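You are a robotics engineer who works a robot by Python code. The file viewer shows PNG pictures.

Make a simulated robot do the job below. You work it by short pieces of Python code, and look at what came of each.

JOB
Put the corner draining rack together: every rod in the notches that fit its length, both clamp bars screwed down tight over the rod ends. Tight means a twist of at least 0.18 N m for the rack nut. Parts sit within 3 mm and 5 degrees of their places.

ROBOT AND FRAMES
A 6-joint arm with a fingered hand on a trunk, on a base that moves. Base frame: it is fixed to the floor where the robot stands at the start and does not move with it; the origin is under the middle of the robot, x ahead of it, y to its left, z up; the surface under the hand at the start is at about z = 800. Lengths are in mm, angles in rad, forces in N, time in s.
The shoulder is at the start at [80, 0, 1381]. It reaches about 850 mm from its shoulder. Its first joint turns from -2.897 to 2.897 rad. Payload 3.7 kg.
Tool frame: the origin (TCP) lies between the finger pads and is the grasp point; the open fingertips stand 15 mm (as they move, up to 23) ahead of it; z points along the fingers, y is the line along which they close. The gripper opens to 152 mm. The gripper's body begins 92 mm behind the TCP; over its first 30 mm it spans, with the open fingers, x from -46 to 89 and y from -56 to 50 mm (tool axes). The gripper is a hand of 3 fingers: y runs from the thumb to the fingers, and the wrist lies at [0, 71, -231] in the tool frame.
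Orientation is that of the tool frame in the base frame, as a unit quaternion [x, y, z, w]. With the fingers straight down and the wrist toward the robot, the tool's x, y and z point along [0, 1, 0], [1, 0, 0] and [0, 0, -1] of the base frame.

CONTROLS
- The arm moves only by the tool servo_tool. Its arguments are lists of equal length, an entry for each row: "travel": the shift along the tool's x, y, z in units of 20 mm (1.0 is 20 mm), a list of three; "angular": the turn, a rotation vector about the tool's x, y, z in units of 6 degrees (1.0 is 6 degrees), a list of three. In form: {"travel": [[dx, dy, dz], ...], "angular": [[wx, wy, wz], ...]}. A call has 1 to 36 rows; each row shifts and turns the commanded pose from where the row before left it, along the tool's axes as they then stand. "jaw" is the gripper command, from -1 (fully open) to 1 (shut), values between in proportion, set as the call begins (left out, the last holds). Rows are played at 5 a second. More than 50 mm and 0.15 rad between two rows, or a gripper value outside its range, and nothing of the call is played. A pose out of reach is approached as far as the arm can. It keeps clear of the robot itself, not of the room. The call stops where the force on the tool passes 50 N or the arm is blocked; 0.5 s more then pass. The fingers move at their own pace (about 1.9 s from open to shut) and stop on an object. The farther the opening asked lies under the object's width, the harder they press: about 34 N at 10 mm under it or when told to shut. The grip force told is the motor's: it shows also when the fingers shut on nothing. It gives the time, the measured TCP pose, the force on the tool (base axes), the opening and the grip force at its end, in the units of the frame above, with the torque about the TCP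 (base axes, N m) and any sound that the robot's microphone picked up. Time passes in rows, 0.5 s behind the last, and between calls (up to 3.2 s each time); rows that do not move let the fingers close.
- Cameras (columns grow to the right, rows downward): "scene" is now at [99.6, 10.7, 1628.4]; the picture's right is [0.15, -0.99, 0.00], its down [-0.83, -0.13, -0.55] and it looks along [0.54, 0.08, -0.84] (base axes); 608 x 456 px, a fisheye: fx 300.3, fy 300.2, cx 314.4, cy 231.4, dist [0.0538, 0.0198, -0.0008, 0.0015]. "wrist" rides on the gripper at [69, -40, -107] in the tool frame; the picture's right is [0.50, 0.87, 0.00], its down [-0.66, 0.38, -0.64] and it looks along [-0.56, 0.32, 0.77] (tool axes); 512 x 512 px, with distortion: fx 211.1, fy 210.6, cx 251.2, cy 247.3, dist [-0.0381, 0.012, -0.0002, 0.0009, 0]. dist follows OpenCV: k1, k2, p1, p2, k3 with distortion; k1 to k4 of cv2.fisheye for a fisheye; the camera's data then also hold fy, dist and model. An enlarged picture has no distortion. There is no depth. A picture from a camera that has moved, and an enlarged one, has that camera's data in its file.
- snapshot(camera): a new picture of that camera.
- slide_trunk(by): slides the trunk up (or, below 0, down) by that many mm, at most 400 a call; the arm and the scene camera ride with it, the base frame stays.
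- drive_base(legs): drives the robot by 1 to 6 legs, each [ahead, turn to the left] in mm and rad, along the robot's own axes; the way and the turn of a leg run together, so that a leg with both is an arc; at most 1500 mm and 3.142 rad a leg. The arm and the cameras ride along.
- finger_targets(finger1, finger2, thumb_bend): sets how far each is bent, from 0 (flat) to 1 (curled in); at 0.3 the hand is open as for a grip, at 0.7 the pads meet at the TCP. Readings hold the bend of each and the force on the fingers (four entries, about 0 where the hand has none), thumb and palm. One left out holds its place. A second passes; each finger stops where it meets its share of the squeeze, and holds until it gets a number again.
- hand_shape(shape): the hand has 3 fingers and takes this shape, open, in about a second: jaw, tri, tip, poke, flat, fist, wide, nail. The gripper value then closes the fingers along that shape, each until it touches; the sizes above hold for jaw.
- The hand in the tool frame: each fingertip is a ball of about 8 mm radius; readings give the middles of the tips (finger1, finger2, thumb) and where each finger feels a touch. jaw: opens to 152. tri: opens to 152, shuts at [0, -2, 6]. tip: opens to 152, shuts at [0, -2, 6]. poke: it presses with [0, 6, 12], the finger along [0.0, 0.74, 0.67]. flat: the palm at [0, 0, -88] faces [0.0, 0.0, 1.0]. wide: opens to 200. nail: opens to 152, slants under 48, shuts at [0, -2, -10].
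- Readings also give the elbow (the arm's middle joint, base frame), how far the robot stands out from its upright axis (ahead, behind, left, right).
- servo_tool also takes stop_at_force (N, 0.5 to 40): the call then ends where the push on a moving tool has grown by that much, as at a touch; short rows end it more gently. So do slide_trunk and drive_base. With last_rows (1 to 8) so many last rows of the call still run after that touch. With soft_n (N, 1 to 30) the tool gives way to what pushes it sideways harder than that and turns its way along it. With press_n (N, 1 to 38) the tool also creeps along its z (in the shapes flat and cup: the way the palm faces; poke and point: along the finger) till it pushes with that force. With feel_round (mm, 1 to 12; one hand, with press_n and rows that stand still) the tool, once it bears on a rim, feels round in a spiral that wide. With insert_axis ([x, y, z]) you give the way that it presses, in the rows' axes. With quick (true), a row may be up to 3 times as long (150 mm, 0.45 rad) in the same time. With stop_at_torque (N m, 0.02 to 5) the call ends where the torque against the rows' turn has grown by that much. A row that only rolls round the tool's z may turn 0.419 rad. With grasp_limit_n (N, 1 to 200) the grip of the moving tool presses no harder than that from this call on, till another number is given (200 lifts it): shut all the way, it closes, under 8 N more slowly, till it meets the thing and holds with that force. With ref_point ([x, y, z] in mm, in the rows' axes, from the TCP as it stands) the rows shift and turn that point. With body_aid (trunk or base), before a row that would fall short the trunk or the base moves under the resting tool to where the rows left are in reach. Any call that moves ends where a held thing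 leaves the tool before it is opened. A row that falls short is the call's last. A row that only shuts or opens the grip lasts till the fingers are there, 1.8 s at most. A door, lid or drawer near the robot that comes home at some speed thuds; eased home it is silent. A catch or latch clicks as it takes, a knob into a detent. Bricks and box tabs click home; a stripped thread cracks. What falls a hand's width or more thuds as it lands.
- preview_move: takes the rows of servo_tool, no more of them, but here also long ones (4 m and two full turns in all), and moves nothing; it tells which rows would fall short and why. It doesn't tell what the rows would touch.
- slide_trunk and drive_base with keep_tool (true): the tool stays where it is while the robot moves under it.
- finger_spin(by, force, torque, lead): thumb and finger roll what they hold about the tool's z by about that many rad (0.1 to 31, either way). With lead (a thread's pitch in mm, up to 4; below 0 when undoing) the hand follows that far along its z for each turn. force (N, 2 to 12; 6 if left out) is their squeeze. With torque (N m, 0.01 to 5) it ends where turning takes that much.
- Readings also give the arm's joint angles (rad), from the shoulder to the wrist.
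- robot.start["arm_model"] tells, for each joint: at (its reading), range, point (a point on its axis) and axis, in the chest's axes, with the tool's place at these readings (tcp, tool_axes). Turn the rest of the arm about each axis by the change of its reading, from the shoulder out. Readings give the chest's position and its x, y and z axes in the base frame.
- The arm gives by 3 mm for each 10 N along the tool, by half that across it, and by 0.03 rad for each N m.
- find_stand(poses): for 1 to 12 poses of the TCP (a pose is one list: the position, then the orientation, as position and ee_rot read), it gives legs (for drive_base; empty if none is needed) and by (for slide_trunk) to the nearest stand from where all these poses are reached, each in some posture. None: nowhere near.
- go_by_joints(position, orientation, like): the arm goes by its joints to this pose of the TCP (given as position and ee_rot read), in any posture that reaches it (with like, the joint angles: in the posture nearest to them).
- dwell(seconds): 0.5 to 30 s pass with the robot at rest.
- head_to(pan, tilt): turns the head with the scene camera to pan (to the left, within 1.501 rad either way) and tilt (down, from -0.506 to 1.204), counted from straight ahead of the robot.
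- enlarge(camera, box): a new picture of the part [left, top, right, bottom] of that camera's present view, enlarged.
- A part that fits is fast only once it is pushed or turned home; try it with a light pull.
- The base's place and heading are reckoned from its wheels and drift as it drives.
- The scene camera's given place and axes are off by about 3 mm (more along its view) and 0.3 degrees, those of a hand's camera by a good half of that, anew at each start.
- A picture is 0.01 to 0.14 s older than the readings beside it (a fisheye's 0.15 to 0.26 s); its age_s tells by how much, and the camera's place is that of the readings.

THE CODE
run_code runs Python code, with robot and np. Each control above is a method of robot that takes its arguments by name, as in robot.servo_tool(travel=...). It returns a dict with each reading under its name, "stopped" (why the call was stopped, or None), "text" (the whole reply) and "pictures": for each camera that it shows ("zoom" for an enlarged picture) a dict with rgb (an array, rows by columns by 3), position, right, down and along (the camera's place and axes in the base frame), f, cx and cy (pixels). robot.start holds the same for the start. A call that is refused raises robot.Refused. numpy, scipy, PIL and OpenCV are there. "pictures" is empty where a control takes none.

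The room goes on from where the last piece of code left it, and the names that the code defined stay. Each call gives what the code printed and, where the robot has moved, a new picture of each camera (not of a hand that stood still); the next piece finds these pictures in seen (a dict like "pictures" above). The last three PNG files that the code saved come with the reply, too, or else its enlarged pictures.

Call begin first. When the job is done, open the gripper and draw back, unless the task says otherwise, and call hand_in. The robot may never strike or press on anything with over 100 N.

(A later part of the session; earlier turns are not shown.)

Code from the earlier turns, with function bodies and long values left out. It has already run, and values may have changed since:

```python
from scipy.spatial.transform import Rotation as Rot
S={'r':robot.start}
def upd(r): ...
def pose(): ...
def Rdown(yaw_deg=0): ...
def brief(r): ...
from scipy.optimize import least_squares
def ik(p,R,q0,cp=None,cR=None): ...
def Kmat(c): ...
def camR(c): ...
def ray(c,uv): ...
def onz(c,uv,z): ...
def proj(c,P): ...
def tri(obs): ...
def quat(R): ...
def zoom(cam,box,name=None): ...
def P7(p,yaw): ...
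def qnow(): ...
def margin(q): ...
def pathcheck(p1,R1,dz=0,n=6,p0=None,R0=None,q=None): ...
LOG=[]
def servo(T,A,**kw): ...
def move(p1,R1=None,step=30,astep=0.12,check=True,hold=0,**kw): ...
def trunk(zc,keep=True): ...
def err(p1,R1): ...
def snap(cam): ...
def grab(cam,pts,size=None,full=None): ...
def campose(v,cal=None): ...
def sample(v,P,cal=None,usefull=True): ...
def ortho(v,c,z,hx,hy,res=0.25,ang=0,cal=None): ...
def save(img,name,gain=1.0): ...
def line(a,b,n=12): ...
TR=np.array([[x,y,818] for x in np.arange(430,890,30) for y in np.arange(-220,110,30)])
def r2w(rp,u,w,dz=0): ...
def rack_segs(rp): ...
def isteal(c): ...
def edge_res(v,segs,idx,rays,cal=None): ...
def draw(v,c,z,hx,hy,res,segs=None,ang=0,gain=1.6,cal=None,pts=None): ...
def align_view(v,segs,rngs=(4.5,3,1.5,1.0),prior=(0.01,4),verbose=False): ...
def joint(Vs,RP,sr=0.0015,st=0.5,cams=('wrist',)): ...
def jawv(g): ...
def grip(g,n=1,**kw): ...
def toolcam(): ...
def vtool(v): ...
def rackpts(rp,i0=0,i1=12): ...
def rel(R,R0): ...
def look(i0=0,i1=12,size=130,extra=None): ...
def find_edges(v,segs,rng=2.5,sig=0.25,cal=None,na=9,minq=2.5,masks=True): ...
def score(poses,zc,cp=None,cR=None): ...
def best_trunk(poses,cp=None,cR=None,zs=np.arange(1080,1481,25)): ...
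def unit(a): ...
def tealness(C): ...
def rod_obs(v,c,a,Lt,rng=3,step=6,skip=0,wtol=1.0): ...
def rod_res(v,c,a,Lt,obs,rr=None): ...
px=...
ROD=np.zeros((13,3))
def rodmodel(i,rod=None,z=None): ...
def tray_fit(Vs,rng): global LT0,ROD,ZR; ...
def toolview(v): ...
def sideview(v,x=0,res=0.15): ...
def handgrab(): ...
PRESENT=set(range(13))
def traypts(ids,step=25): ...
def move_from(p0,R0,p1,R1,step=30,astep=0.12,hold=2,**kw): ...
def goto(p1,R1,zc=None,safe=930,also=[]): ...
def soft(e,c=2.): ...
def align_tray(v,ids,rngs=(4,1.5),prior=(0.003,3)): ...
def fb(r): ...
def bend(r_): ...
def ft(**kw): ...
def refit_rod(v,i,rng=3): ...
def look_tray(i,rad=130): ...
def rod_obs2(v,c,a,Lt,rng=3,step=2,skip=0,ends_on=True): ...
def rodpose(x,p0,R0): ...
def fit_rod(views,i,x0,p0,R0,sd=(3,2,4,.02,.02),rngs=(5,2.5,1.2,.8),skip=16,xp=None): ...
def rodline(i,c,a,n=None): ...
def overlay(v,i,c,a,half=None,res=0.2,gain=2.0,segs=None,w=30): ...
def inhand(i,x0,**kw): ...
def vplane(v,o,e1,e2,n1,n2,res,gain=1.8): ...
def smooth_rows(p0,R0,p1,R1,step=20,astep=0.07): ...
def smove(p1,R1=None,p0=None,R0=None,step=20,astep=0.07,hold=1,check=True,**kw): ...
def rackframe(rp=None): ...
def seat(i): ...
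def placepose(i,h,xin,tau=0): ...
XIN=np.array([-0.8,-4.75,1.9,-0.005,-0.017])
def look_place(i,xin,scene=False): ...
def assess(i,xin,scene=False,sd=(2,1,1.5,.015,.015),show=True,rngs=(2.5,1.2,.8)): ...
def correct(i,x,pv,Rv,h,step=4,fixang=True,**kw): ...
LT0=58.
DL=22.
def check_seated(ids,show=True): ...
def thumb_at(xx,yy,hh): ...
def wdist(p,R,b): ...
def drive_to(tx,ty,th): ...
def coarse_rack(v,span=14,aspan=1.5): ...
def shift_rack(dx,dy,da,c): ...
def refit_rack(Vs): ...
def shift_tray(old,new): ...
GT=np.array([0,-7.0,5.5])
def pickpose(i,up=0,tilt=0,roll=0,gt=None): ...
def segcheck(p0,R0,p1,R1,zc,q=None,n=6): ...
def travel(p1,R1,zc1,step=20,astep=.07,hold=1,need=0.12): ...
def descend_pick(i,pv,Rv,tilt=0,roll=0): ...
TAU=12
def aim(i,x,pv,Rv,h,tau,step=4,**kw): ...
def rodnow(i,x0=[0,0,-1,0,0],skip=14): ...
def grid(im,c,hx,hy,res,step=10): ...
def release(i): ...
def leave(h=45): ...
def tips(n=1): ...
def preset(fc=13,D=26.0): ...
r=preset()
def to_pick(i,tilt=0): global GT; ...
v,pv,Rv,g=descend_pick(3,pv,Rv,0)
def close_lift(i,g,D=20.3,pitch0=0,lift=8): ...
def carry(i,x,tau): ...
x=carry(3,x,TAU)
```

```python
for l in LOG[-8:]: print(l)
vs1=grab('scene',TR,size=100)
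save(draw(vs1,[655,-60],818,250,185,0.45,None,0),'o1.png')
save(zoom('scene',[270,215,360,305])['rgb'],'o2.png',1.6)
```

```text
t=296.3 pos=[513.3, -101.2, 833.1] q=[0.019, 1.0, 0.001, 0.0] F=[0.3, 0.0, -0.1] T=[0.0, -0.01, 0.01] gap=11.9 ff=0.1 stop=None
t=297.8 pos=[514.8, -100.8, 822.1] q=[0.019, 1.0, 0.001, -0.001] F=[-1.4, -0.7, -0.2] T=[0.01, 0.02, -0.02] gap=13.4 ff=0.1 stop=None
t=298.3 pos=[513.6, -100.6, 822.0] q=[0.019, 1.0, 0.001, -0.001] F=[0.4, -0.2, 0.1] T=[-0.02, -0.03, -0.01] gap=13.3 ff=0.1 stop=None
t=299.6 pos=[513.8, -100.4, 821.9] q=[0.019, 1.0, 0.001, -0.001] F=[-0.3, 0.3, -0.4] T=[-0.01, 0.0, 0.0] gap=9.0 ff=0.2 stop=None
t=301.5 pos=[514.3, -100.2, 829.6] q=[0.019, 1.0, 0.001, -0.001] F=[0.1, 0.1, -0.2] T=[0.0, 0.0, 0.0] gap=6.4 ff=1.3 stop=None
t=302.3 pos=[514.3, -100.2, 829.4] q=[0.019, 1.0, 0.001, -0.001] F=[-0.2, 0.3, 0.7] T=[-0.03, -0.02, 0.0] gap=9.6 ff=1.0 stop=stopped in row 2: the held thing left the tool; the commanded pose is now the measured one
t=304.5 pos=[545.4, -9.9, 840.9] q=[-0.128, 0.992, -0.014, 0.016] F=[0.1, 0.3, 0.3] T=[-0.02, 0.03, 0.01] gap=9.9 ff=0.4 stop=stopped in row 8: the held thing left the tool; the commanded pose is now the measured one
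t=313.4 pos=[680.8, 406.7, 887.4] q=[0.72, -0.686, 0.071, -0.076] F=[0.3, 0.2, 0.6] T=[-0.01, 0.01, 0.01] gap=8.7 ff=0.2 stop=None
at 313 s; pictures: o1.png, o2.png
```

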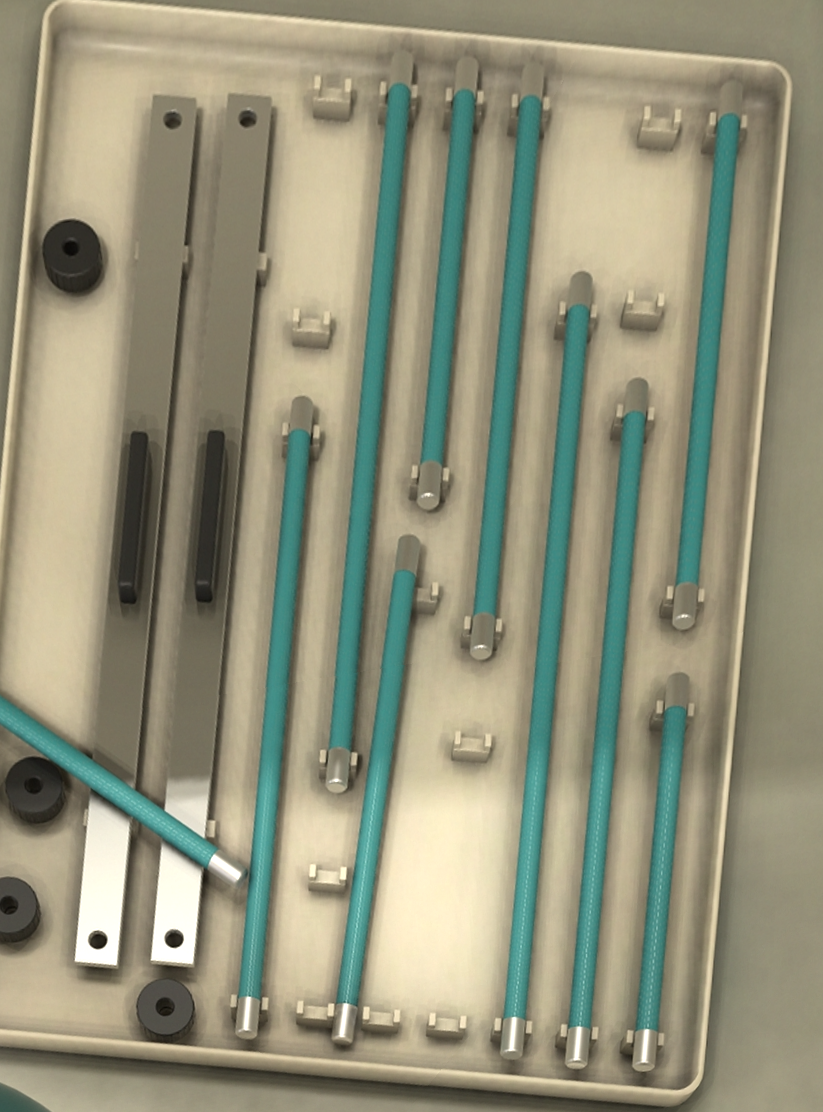

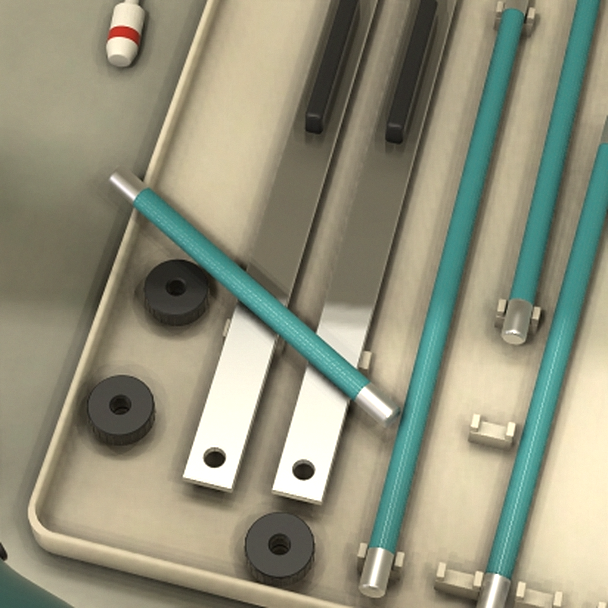

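```python
class Halt(Exception): pass
HOLD={'i':None,'x':None}
def rod_in_hand():
    i,x0=HOLD['i'],HOLD['x']
    x,sd,info,v=inhand(i,x0,sd=(3,2,3,.06,.1),rngs=(8,6,4,2.5,1.2,.8));print('   held?',x[:3],np.degrees(x[3:]),info)
    ok=info[0][2]>=20 and abs(x[0])<6 and -9<x[2]<5 and abs(x[4])<.2
    if ok: HOLD['x']=x
    return ok
def smove(p1,R1=None,p0=None,R0=None,step=20,astep=0.07,hold=1,check=True,**kw):
    for attempt in range(5):
        pa,Ra=pose()
        if p0 is None or attempt: p0,R0=pa,Ra
        if R1 is None: R1=R0
        if check:
            e,mm,q=pathcheck(p1,R1)
            if e>0.006: raise Halt(f'path not reachable e={e:.3f} margins={mm} q={q}')
        T,A=smooth_rows(np.array(p0,float),R0,p1,R1,step,astep)
        T+=[[0,0,0]]*hold;A+=[[0,0,0]]*hold
        while T:
            r=servo(T[:36],A[:36],**kw);T=T[36:];A=A[36:]
            if r['stopped']: break
        if not r['stopped']:
            if np.linalg.norm(np.array(r['position'])-p1)>8: raise Halt('did not arrive: '+brief(r))
            return r
        print('STOP',r['stopped'],r['position'])
        if 'left the tool' in r['stopped'] and HOLD['i'] is not None and rod_in_hand(): continue
        raise Halt(r['stopped'])
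    raise Halt('too many stops')
def trunk(zc,keep=True):
    by=zc-S['r']['chest position'][2]
    if abs(by)<3: return S['r']
    r=upd(robot.slide_trunk(by=float(np.clip(by,-400,400)),keep_tool=keep))
    if r['stopped']:
        print('TRUNK STOP',r['stopped'])
        if 'left the tool' in r['stopped'] and HOLD['i'] is not None and rod_in_hand(): return trunk(zc,keep)
        raise Halt(r['stopped'])
    return r
r=smove(pose()[0]+[0,0,20],step=20)
AREA=np.array([[x,y,820] for x in np.arange(430,680,25) for y in np.arange(-110,160,25)])
VA=[]
r=travel([600,120,905],Rdown(150),1400,step=35,astep=.12,hold=3);VA.append(grab('wrist',AREA,size=130))
r=travel([560,40,900],Rdown(90),1400,step=35,astep=.12,hold=3);VA.append(grab('wrist',AREA,size=130))
r=travel([560,-70,900],Rdown(90),1400,step=35,astep=.12,hold=3);VA.append(grab('wrist',AREA,size=130))
for v in VA: align_tray(v,[9,11,12,10,8,5]);print(v['q'],v['adj'][3:],np.degrees(v['adj'][:3]))
save(np.hstack([draw(v,[545,40],818,130,125,0.45) for v in VA]),'o1.png')
```

```text
Traceback (most recent call last):
  File "code70", line 45, in <module>
    for v in VA: align_tray(v,[9,11,12,10,8,5]);print(v['q'],v['adj'][3:],np.degrees(v['adj'][:3]))
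                 ~~~~~~~~~~^^^^^^^^^^^^^^^^^^^^
  File "code26", line 12, in align_tray
    o=least_squares(f,v['adj'].copy(),x_scale=[.002]*3+[1]*3);v['adj']=o.x
  File "code26", line 11, in f
    v['adj']=x;e1,e2=res();return np.r_[soft(e1/.25,rg*2)*.6,soft(e2/.2,rg*4),x[:3]/prior[0],x[3:]/prior[1]]
                     ~~~^^
  File "code26", line 9, in res
    return np.concatenate([e[0] for e in E]),np.concatenate([e[1] for e in E])
           ~~~~~~~~~~~~~~^^^^^^^^^^^^^^^^^^^
ValueError: need at least one array to concatenate
at 325 s; pictures: scene, wrist, 876_zoom.png, 877_zoom.png, 878_zoom.png
```

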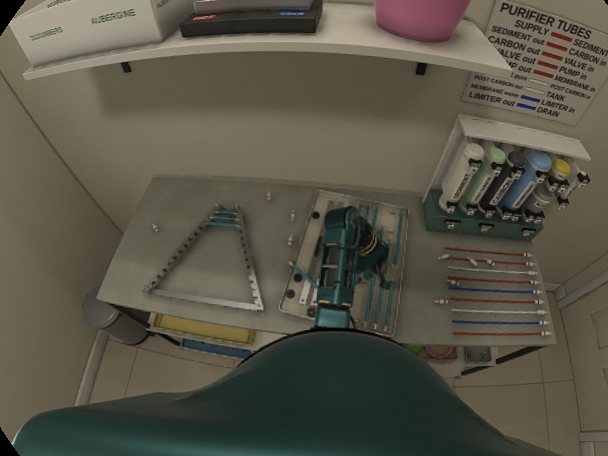

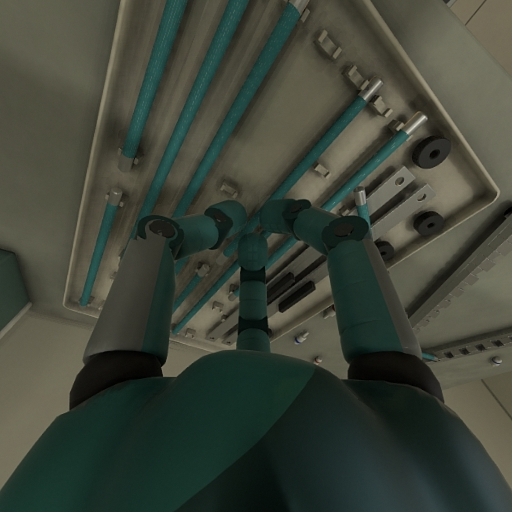

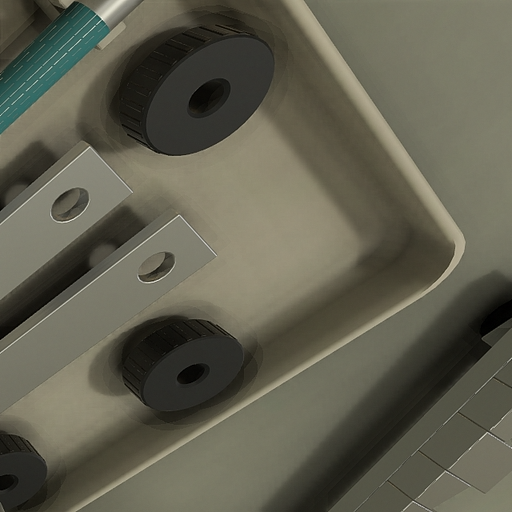

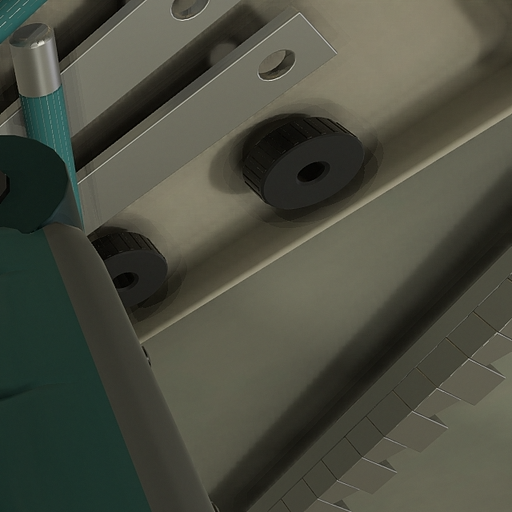

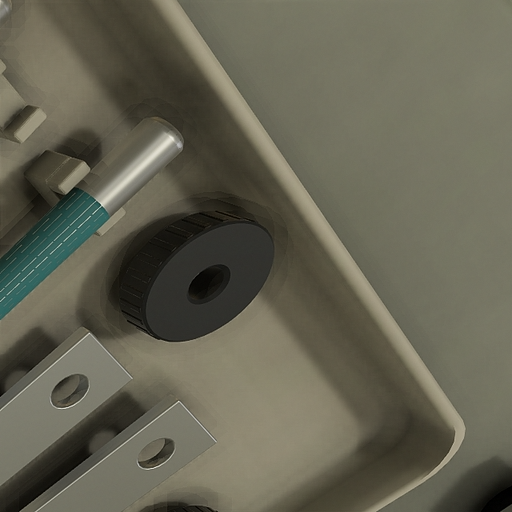

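```python
P2=lambda q:np.array([905-.45*q[1],125-.45*q[0]])
new={9:((300,431),(249,997)),7:((729,115),(687,583)),4:((676,707),(646,1030)),11:((399,85),(339,747)),12:((579,305),(515,1018)),10:((635,411),(579,1028)),8:((531,97),(486,614)),5:((465,91),(432,462))}
A=np.array([P2(q) for i in new for q in px[i]]);B=np.array([P2(q) for i in new for q in new[i]])
def rigid(A,B):
    a,b=A.mean(0),B.mean(0);H=(A-a).T@(B-b);th=np.arctan2(H[0,1]-H[1,0],H[0,0]+H[1,1]);return a,b,th
a,b,th=rigid(A,B);print(a,b-a,np.degrees(th))
ROD_before=ROD.copy()
Rz=Rot.from_euler('z',th-np.radians(.18)).as_matrix()[:2,:2]
ROD[:,:2]=(ROD[:,:2]-(a+[-1,4]))@Rz.T+b+[0,1];ROD[:,2]+=th-np.radians(.18)
PRESENT={4,5,7,8,9,10,11,12}
def tray_fit(Vs,rng,ids):
    ids=list(ids)
    for v in Vs:
        v.setdefault('adj',np.zeros(6));v['ro']={i:rod_obs(v,*rodmodel(i),LT0+DL*i,rng,step=12,wtol=.7) for i in ids}
    R0=ROD.copy();n=len(ids);m=R0[ids,:2].mean(0)
    def model(x):
        rod=R0.copy();Rz=Rot.from_euler('z',x[2]).as_matrix()[:2,:2]
        rod[:,:2]=(rod[:,:2]-m)@Rz.T+m+x[:2];rod[:,2]+=x[2];rod[ids]+=x[3:3+3*n].reshape(n,3);return rod
    def f(x):
        rod=model(x);out=[x[:3]/[10,10,.03],(x[3:3+3*n].reshape(n,3)/[1.5,.4,.002]).ravel()]
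        for k,v in enumerate(Vs):
            v['adj']=x[3+3*n+6*k:9+3*n+6*k]
            for i in ids:
                if len(v['ro'][i][0])==0: continue
                e1,e2=rod_res(v,*rodmodel(i,rod),LT0+DL*i,v['ro'][i],4.9);out.append(soft(np.r_[e1/.3,e2/.15]/max(1,rng/1.5),4))
            out+=[v['adj'][:3]/.0015,v['adj'][3:]/.6]
        return np.concatenate(out)
    x0=np.r_[np.zeros(3+3*n),np.concatenate([v['adj'] for v in Vs])]
    o=least_squares(f,x0,x_scale=np.r_[[1,1,.003]*(n+1),([.002]*3+[1]*3)*len(Vs)],max_nfev=15);f(o.x);ROD[:]=model(o.x)
    print('shift',o.x[:2],np.degrees(o.x[2]).round(2),[(sum(len(r[0]) for r in v['ro'].values()),sum(len(r[1]) for r in v['ro'].values())) for v in Vs],'rms',np.sqrt((o.fun**2).mean()).round(2))
for v in VA: v['adj']=np.zeros(6)
for rg in (6,3,1.5): tray_fit(VA,rg,PRESENT)
print(np.c_[ROD[:,:2],np.degrees(ROD[:,2]),ROD[:,:2]-ROD_before[:,:2]])
save(np.hstack([draw(v,[545,50],818,130,125,0.45) for v in VA]),'o1.png')
```

```text
[ 658.82 -129.  ] [ 0.9  22.05] -2.62904926043097
shift [-1.76  1.94] 0.06 [(0, 0), (52, 3), (62, 1)] rms 0.15
shift [0.12 0.  ] 0.08 [(0, 0), (66, 3), (70, 1)] rms 0.14
shift [ 0.28 -0.36] -0.02 [(2, 1), (80, 3), (70, 0)] rms 0.43
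[[ 493.54  -14.99   -5.09    4.57   28.45]
 [ 821.63 -164.5    -5.04   -2.08   12.89]
 [ 823.68  -14.1    -4.93    4.97   12.96]
 [ 515.73  -77.35   -5.13    1.67   27.34]
 [ 519.13 -168.12   -5.02   -2.59   27.08]
 [ 785.53  -71.     -5.      2.26   14.68]
 [ 551.5   -50.56   -5.      2.96   25.69]
 [ 753.19 -188.71   -5.03   -3.3    16.07]
 [ 750.21  -98.12   -5.01    1.1    16.23]
 [ 588.31    6.91   -4.99    5.79   24.68]
 [ 585.64 -143.7    -4.96   -1.66   23.72]
 [ 722.54  -35.58   -5.07    4.05   17.53]
 [ 611.78 -116.19   -4.98   -0.23   22.62]]
at 325 s; pictures: o1.png
```

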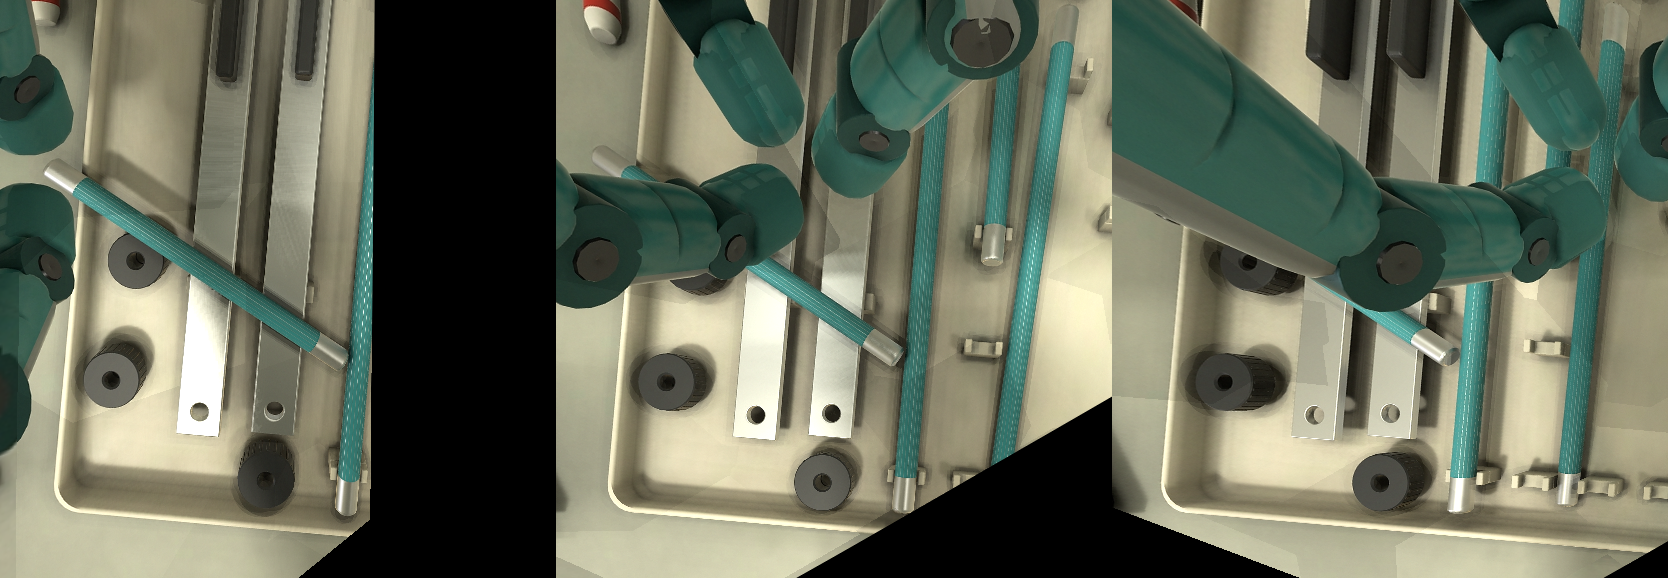

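```python
def hframe(deg): return Rot.from_euler('z',deg,degrees=True).as_matrix()
p3=np.array([556.,86,822]);F3=hframe(57.2)
x3,sd,info=fit_rod(VA,3,np.zeros(5),p3,F3,sd=(5,5,5,.05,.05),rngs=(6,4,2.5,1.2,.8),skip=0);c3,a3=rodpose(x3,p3,F3);print(c3,np.degrees([np.arctan2(a3[1],a3[0]),np.arcsin(a3[2])]),sd,info)
p6=np.array([550.,-42,812]);F6=hframe(-7.7)
x6,sd,info=fit_rod(VA[1:],6,np.zeros(5),p6,F6,sd=(5,5,5,.05,.05),rngs=(8,6,4,2.5,1.2,.8),skip=0);c6,a6=rodpose(x6,p6,F6);print(c6,np.degrees([np.arctan2(a6[1],a6[0]),np.arcsin(a6[2])]),sd,info)
save(np.hstack([grid(draw(v,[555,90],816.5,55,55,0.14,None,0,gain=1.8),0,55,55,.14) for v in (VA[0],VA[1])]),'o1.png')
save(np.vstack([overlay(v,6,c6,a6,res=.18,w=35) for v in VA[1:]]),'o2.png')
print([campose(v)[0] for v in VA])
```

```text
[557.35  85.22 822.61] [55.92  1.72] [0.05 0.03 0.08 0.   0.  ] [('w', 136, 120, [(-1, 0.01), (1, -1.19)]), ('w', 70, 69, [(-1, 0.05), (1, 0.01)]), ('w', 23, 20, [(-1, -0.03)])]
[555.51 -38.99 814.96] [-7.61  4.24] [0.09 0.03 0.09 0.   0.  ] [('w', 128, 128, [(1, -0.07)]), ('w', 109, 103, [(-1, -0.04), (1, 0.33)])]
[array([ 600.45,   41.42, 1010.68]), array([ 492.92,    1.69, 1007.6 ]), array([ 491.74, -109.49, 1006.8 ])]
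at 325 s; pictures: o1.png, o2.png
```

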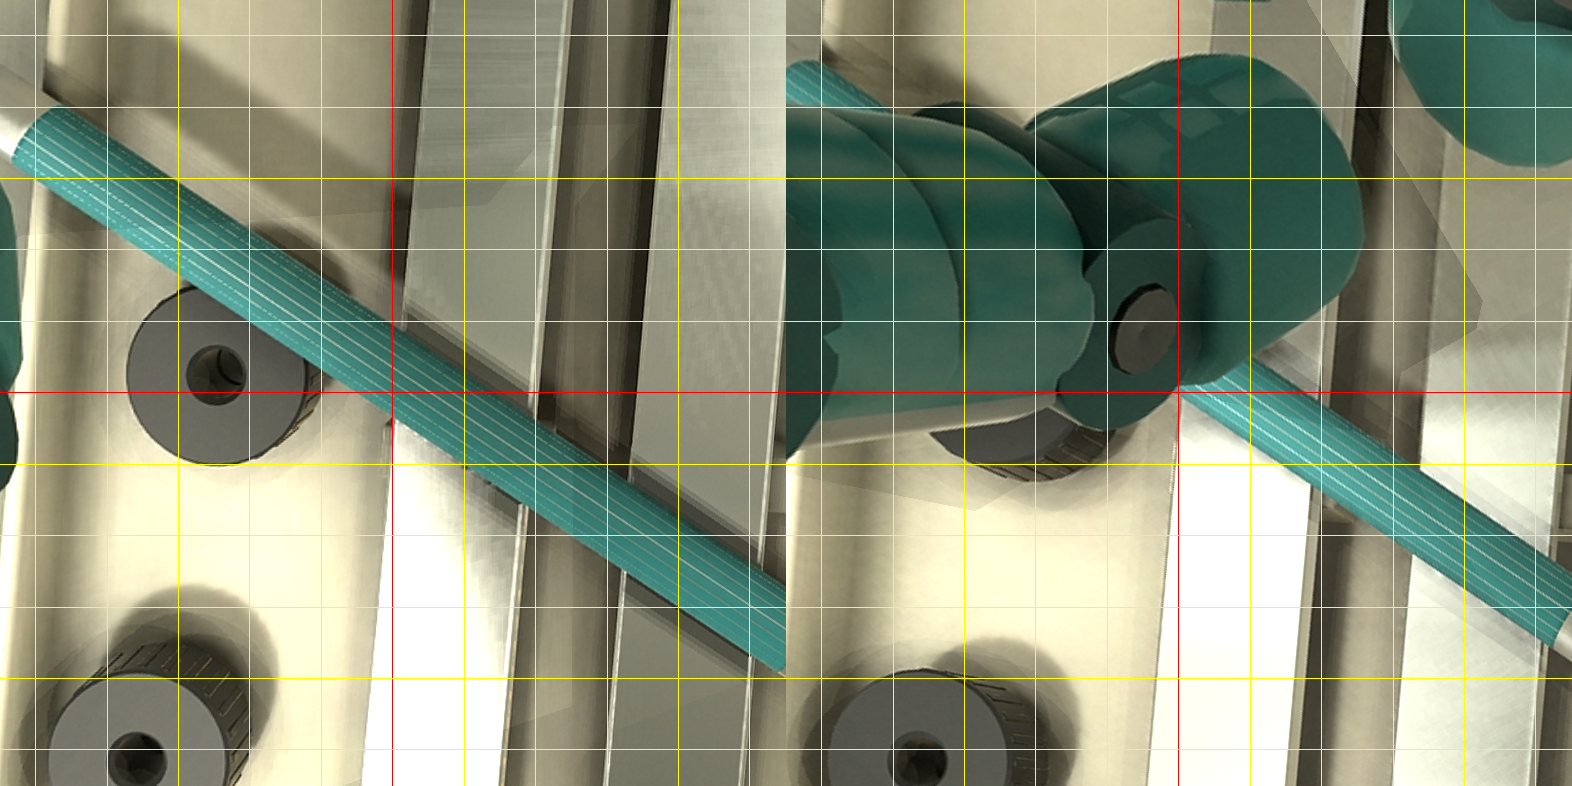

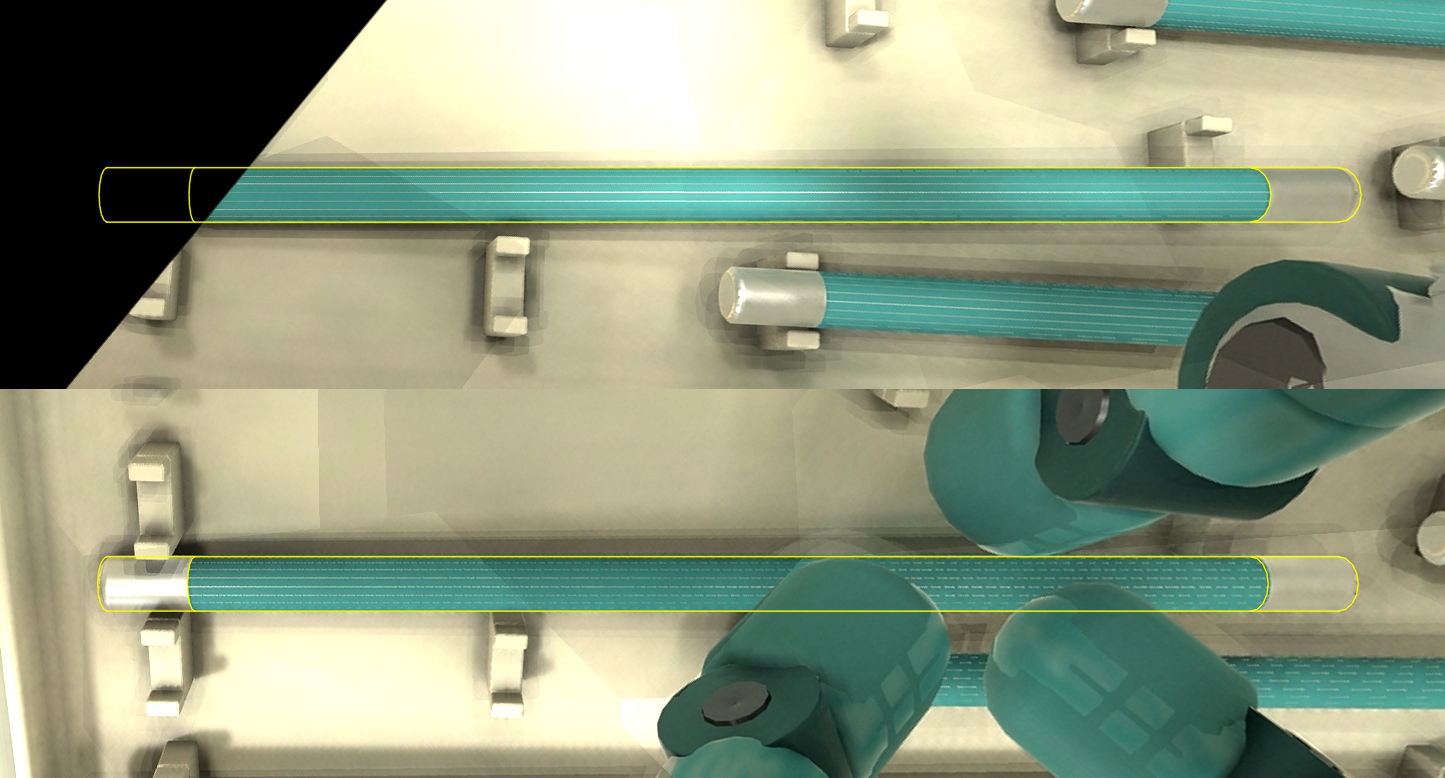

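```python
Rn=Rdown(90+np.degrees(np.arctan2(a3[1],a3[0])));GN=np.array([0,-5,-7.5])
def nailpose(up): return c3-Rn@GN+[0,0,up]
r=travel(nailpose(75),Rn,1400,step=30,astep=.12)
r=upd(robot.hand_shape(shape='nail'));r=grip(30,4,grasp_limit_n=5);print(fb(r))
r=smove(nailpose(22),Rn,step=12,hold=2)
x,sd,info,v=inhand(3,GN.tolist()[:2]+[GN[2]+22,0,.03],sd=(4,4,2,.03,.02),rngs=(6,4,2.5,1.2,.8));print(x[:3],np.degrees(x[3:]),sd[:3],info)
save(overlay(v,3,*rodpose(x,np.zeros(3),np.eye(3)),res=.15,w=40),'o1.png')
```

```text
gap=30.6 ff=0.0 F=[-0.02, 0.13, -0.07] fingers=[0.0, 0.0, 0.0, 0.1, 0.0, 0.1] tips=[[19.9, 11.3, -9.6], [-19.9, 12.4, -9.8], [0.4, -23.4, -9.8]] touch=None
[ 0.4  -4.73 15.15] [-0.2   1.29] [0.13 0.19 0.64] [('w', 88, 87, [(-1, 0.01), (1, -0.01)])]
at 334 s; pictures: scene, wrist, o1.png
```

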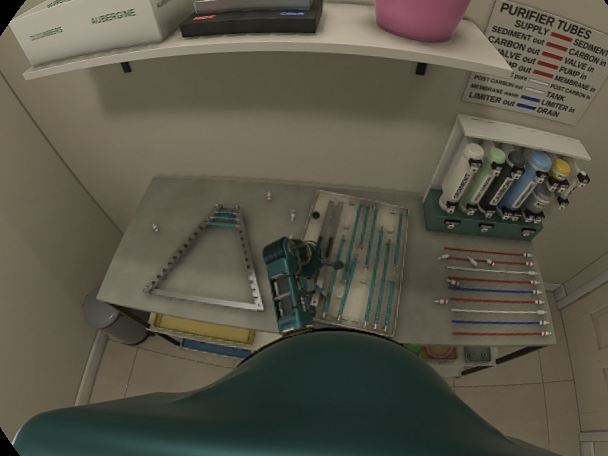

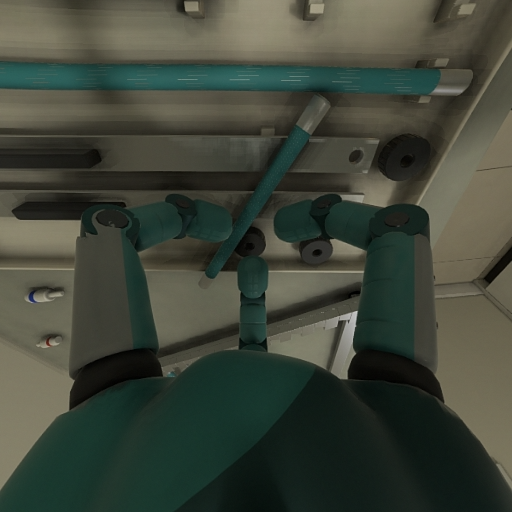

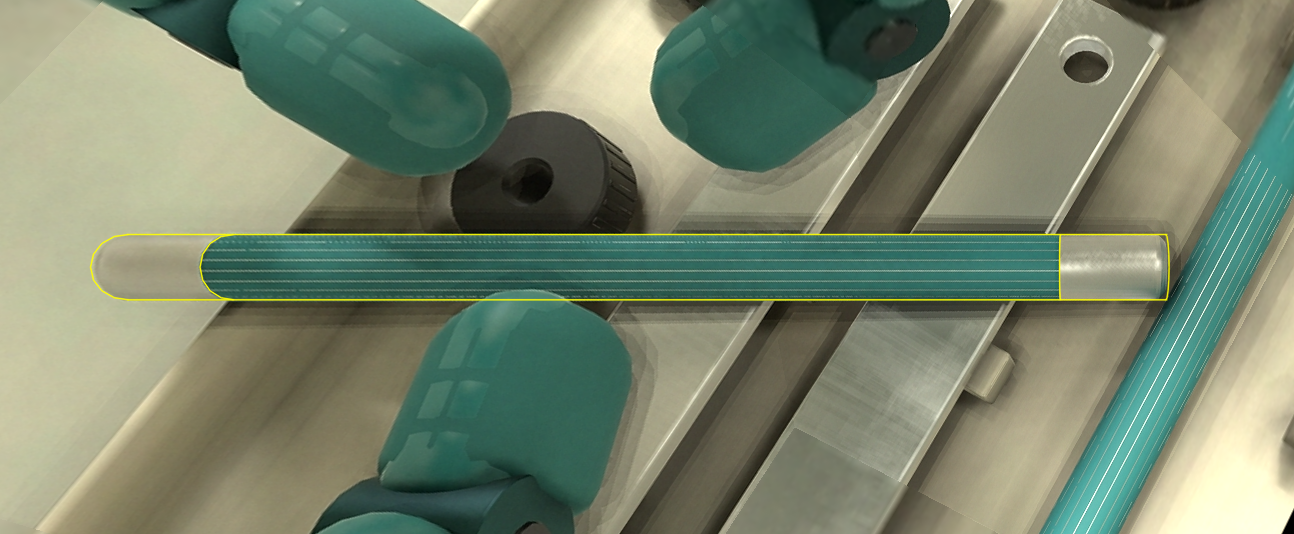

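```python
r=servo([[0,0,5/20]]*3+[[0,0,1.5/20]]*6,[[0,0,0]]*9,stop_at_force=1.5);print(r['stopped'],r['position'],fb(r))
x,sd,info,v=inhand(3,[0.4,-4.8,-7.5,0,.03],sd=(4,4,2,.03,.02),rngs=(6,4,2.5,1.2,.8));print(x[:3],np.degrees(x[3:]),sd[:3],info)
save(zoom('wrist',[170,150,350,330])['rgb'],'o2.png',2)
```

```text
stopped in row 9: the force on the tool changed by as much as was asked; the commanded pose now lies on the row's line, as far along as the tool got [553.2, 87.1, 816.5] gap=30.2 ff=0.0 F=[0.6, -0.1, 0.8] fingers=[0.1, 1.6, 0.0, 0.0, 0.0, 0.0] tips=[[19.9, 11.3, -9.6], [-19.5, 11.4, -11.1], [0.4, -23.4, -9.8]] touch=[None, [-20.5, 11.3, -2.5], None]
[ 0.44 -4.61 -6.03] [-0.09  1.6 ] [0.13 0.21 0.59] [('w', 92, 90, [(-1, 0.01), (1, -0.0)])]
at 337 s; pictures: scene, wrist, o2.png
```

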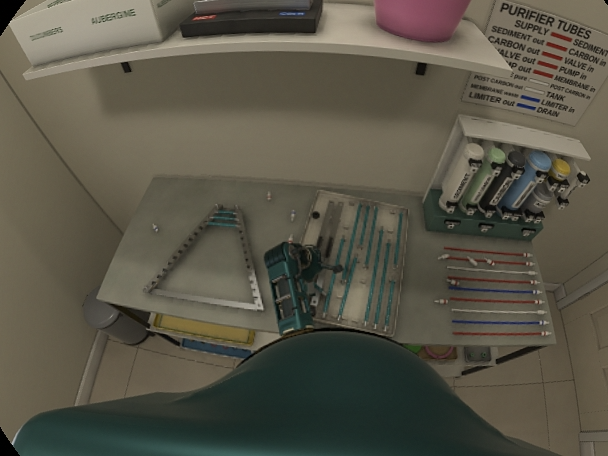

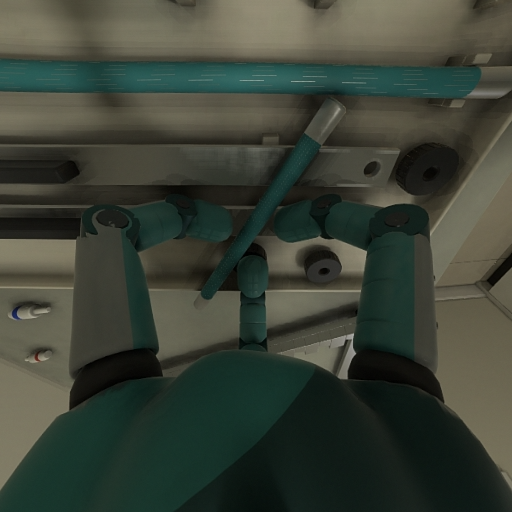

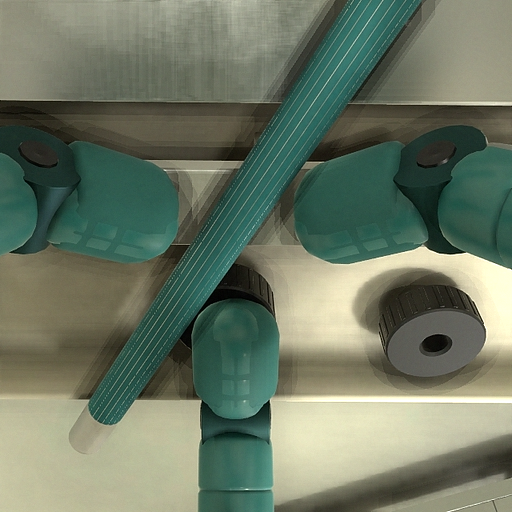

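```python
r=servo([[0,0,0]]*8,[[0,0,0]]*8,jaw=1,grasp_limit_n=5);print(r['stopped'],r['position'],fb(r))
ims=[zoom('wrist',[170,150,350,330])['rgb']]
r=upd(robot.dwell(seconds=1.5));print(fb(r));ims.append(zoom('wrist',[170,150,350,330])['rgb'])
x,sd,info,v=inhand(3,x,sd=(4,4,2,.03,.03),rngs=(6,4,2.5,1.2,.8));print(x[:3],np.degrees(x[3:]),sd[:3],info)
save(np.hstack(ims),'o2.png',2)
```

```text
None [553.3, 87.2, 816.4] gap=9.9 ff=4.7 F=[-0.17, 0.02, 1.78] fingers=[4.5, 2.5, 0.0, 0.1, 6.2, 0.0] tips=[[7.0, 4.1, -9.4], [-8.5, 5.6, -11.2], [0.1, -18.4, -9.7]] touch=[[5.7, -0.7, -9.2], [-7.7, -0.8, -10.1], [-0.6, -12.1, -9.5]]
gap=10.0 ff=5.0 F=[-0.21, -0.1, 0.42] fingers=[4.5, 2.2, 0.0, 0.1, 6.1, 0.0] tips=[[7.0, 4.1, -9.4], [-8.5, 5.6, -11.2], [0.1, -18.4, -9.7]] touch=[[5.7, -0.5, -9.5], [-6.8, -1.3, -10.0], [0.5, -12.0, -8.4]]
[-0.06 -6.09 -5.56] [-0.98  2.22] [0.15 0.23 0.71] [('w', 88, 70, [(-1, 0.0), (1, -0.0)])]
at 341 s; pictures: scene, wrist, o2.png
```

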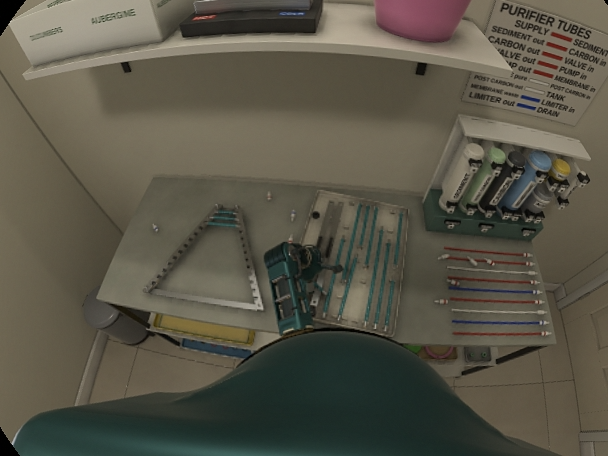

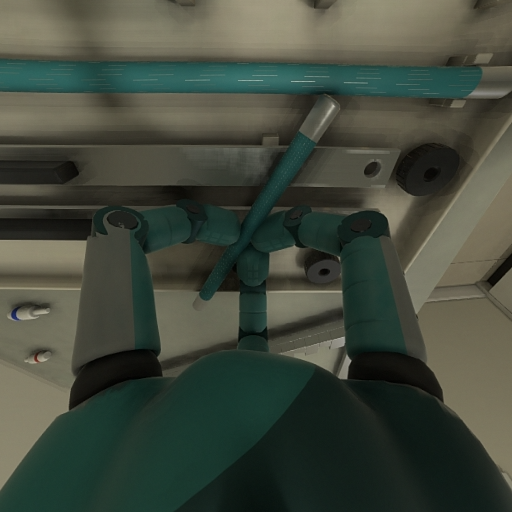

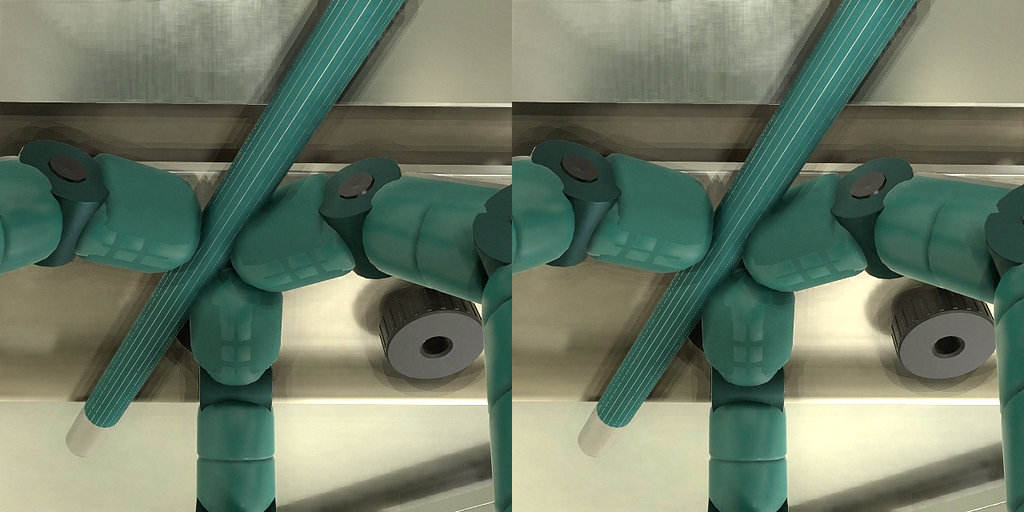

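```python
r=servo([[0,0,0]]*12,[[0,0,0]]*12,press_n=3);print(r['stopped'],r['position'],fb(r))
x,sd,info,v=inhand(3,x,sd=(4,4,2,.03,.03),rngs=(4,2.5,1.2,.8));print(x[:3],np.degrees(x[3:]),info)
r=servo([[0,0,-2/20]]*3+[[0,0,0]]*2,[[0,0,0]]*5);print(r['stopped'],r['position'],fb(r))
x,sd,info,v=inhand(3,x,sd=(4,4,2,.03,.03),rngs=(4,2.5,1.2,.8));print(x[:3],np.degrees(x[3:]),info)
ims=[zoom('wrist',[170,150,350,330])['rgb']]
r=upd(robot.dwell(seconds=5));print(r['stopped'],fb(r));ims.append(zoom('wrist',[170,150,350,330])['rgb'])
x,sd,info,v=inhand(3,x,sd=(4,4,2,.03,.03),rngs=(4,2.5,1.2,.8));print(x[:3],np.degrees(x[3:]),info)
save(np.hstack(ims),'o2.png',2)
```

```text
None [553.8, 87.4, 815.7] gap=9.9 ff=4.5 F=[-0.32, -0.12, 2.72] fingers=[7.2, 2.8, 0.0, 0.1, 7.6, 0.0] tips=[[7.0, 4.1, -9.4], [-8.5, 5.6, -11.2], [0.0, -17.1, -10.1]] touch=[[6.3, -1.1, -7.8], [-6.5, -1.2, -10.0], [0.2, -12.5, -9.2]]
[ 0.09 -6.17 -6.83] [-1.04  1.54] [('w', 84, 77, [(-1, 0.01), (1, -0.0)])]
None [554.2, 87.1, 819.3] gap=9.8 ff=4.5 F=[0.08, -0.21, -0.24] fingers=[4.7, 2.6, 0.0, 0.1, 6.6, 0.1] tips=[[7.0, 4.1, -9.4], [-8.5, 5.6, -11.2], [-0.1, -18.0, -10.1]] touch=[[6.2, -2.1, -9.2], [-6.8, -1.2, -9.9], [0.6, -11.8, -8.4]]
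[ 0.1  -6.36 -6.63] [-1.77  1.45] [('w', 85, 79, [(-1, 0.0), (1, -0.0)])]
None gap=9.9 ff=4.5 F=[-0.02, -0.03, -0.34] fingers=[4.6, 2.4, 0.0, 0.0, 6.7, 0.1] tips=[[7.0, 4.1, -9.4], [-8.5, 5.6, -11.2], [-0.1, -18.0, -10.1]] touch=[[6.1, -2.2, -9.0], [-7.0, -0.5, -10.2], [-0.8, -11.4, -8.7]]
[ 0.08 -6.28 -6.56] [-1.79  1.78] [('w', 81, 69, [(-1, 0.0), (1, -0.0)])]
at 350 s; pictures: scene, wrist, o2.png
```

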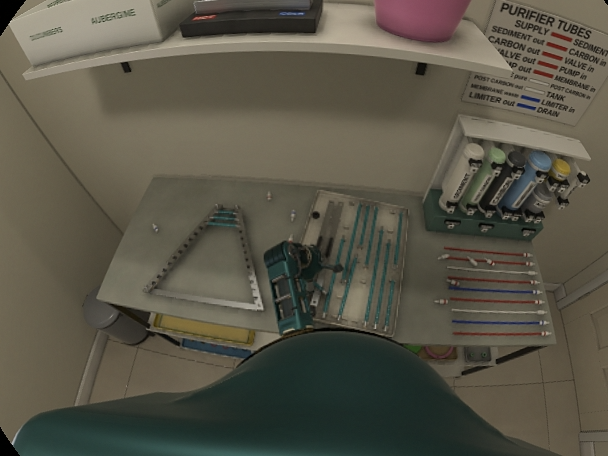

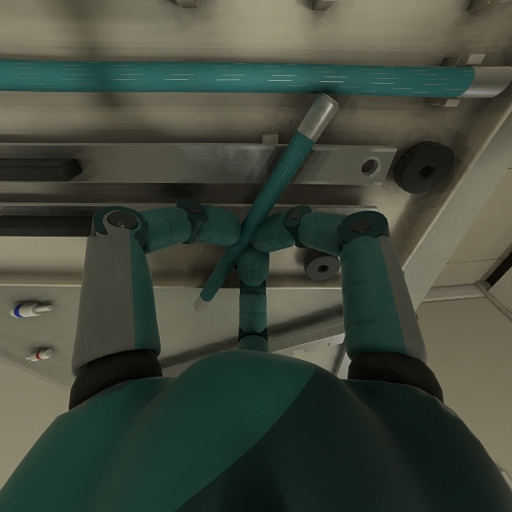

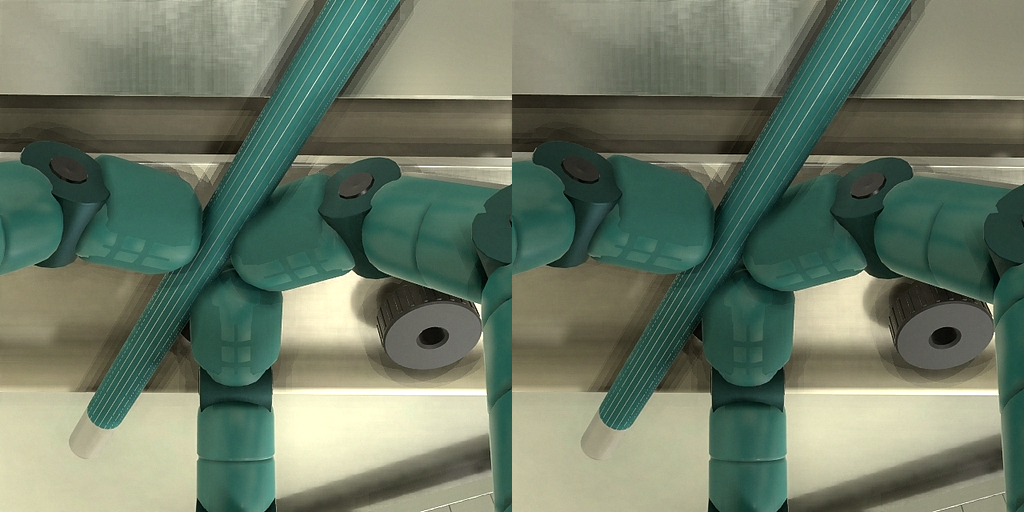

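```python
def near_trunk(poses,good=0.35,lo=1100,hi=1460):
    z0=S['r']['chest position'][2];zs=np.r_[z0,np.arange(lo,hi+1,30)];zs=zs[np.argsort(np.abs(zs-z0))];best=(-9,z0)
    for z in zs:
        s=score(poses,z)
        if s>=good: return z,s
        best=max(best,(s,z))
    return best[1],best[0]
def carry(i,x,tau):
    PRESENT.discard(i);HOLD.update(i=i,x=x)
    p0,R0=pose();r=smove(np.r_[p0[:2],888],step=7);print('up',r['position'],fb(r))
    assert r['position'][2]>878
    if not rod_in_hand(): raise Halt('rod not seen in the hand')
    x=HOLD['x']
    zc,s=near_trunk([placepose(i,3,x,tau),placepose(i,66,x,tau)]);print('trunk',zc,s)
    Rr=rackframe()@Rot.from_euler('x',tau,degrees=True).as_matrix()
    p=seat(i)+[0,0,66];r=travel(p,Rr,zc);print(brief(r),fb(r))
    x,sd,info,v=inhand(i,HOLD['x'],sd=(3,2,3,.06,.1),rngs=(8,6,4,2.5,1.2,.8));print('inhand',x[:3],np.degrees(x[3:]),sd[:3],info)
    save(overlay(v,i,*rodpose(x,np.zeros(3),np.eye(3)),res=max(.12,(LT0+DL*i+70)/1500),w=16),'o3.png')
    if info[0][2]<20: raise Halt('rod not seen in the hand')
    HOLD['x']=x;return x
x=carry(3,x,TAU)
p,R=placepose(3,20,x,TAU);r=smove(p,R,step=10,hold=2)
x,pv,Rv,d,al,vs=assess(3,x,sd=(3,2,3,.05,.05),rngs=(4,2.5,1.2,.8))
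r=aim(3,x,pv,Rv,12,TAU)
x,pv,Rv,d,al,vs=assess(3,x);print(fb(r))
```

```text
up [552.1, 86.6, 889.6] gap=10.3 ff=5.5 F=[-0.8, 0.5, 0.2] fingers=[4.7, 2.3, 0.0, 0.0, 6.4, 0.1] tips=[[7.0, 4.1, -9.4], [-9.2, 5.2, -12.0], [0.3, -16.9, -9.7]] touch=[[6.0, -2.2, -9.1], [-8.3, -0.5, -10.5], [0.1, -12.4, -9.9]]
   held? [ 0.1  -6.39 -6.73] [-2.08  1.18] [('w', 92, 92, [(-1, 0.0), (1, -0.0)])]
trunk 1190.0 0.35753690328470966
t=363.6 pos=[680.5, 407.7, 884.2] q=[0.722, -0.684, 0.072, -0.078] F=[0.2, -0.4, -1.2] T=[0.01, -0.01, 0.0] gap=9.7 ff=5.4 stop=None gap=9.7 ff=5.4 F=[0.2, -0.4, -1.2] fingers=[3.8, 2.3, 0.1, 0.0, 5.3, 0.1] tips=[[7.0, 4.1, -9.4], [-8.5, 4.5, -11.1], [0.5, -18.6, -9.5]] touch=[[5.8, -1.6, -9.2], [-6.6, -0.8, -9.9], [0.3, -11.8, -8.8]]
inhand [ 0.02 -6.4  -5.98] [-2.25  1.33] [0.14 0.18 0.59] [('w', 80, 80, [(-1, 0.01), (1, -0.0)])]
q [(33, 0.044)] inhand [-0.03 -6.25 -5.68] [-2.22  1.67] sd [0.14 0.19 0.61] [('w', 82, 80, [(-1, 0.0), (1, -0.0)])]
  rod vs seat: along 0.57 toward robot 0.89 height 19.09 | right end: near 0.44 h 18.59 | left end: near 1.33 h 19.59
q [(35, 0.057)] inhand [-0.03 -6.29 -5.67] [-2.25  1.67] sd [0.12 0.15 0.49] [('w', 83, 82, [(-1, 0.0), (1, -0.0)])]
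  rod vs seat: along -0.07 toward robot 0.46 height 11.62 | right end: near 0.66 h 11.86 | left end: near 0.27 h 11.38
gap=9.7 ff=4.5 F=[0.05, -0.09, -0.49] fingers=[3.7, 2.2, 0.1, 0.1, 5.3, 0.0] tips=[[7.0, 4.1, -9.4], [-8.5, 4.5, -11.1], [0.5, -18.6, -9.5]] touch=[[5.7, -2.4, -8.8], [-7.6, -1.2, -9.7], [0.1, -11.8, -8.8]]
at 368 s; pictures: scene, wrist, o3.png, o1.png
```

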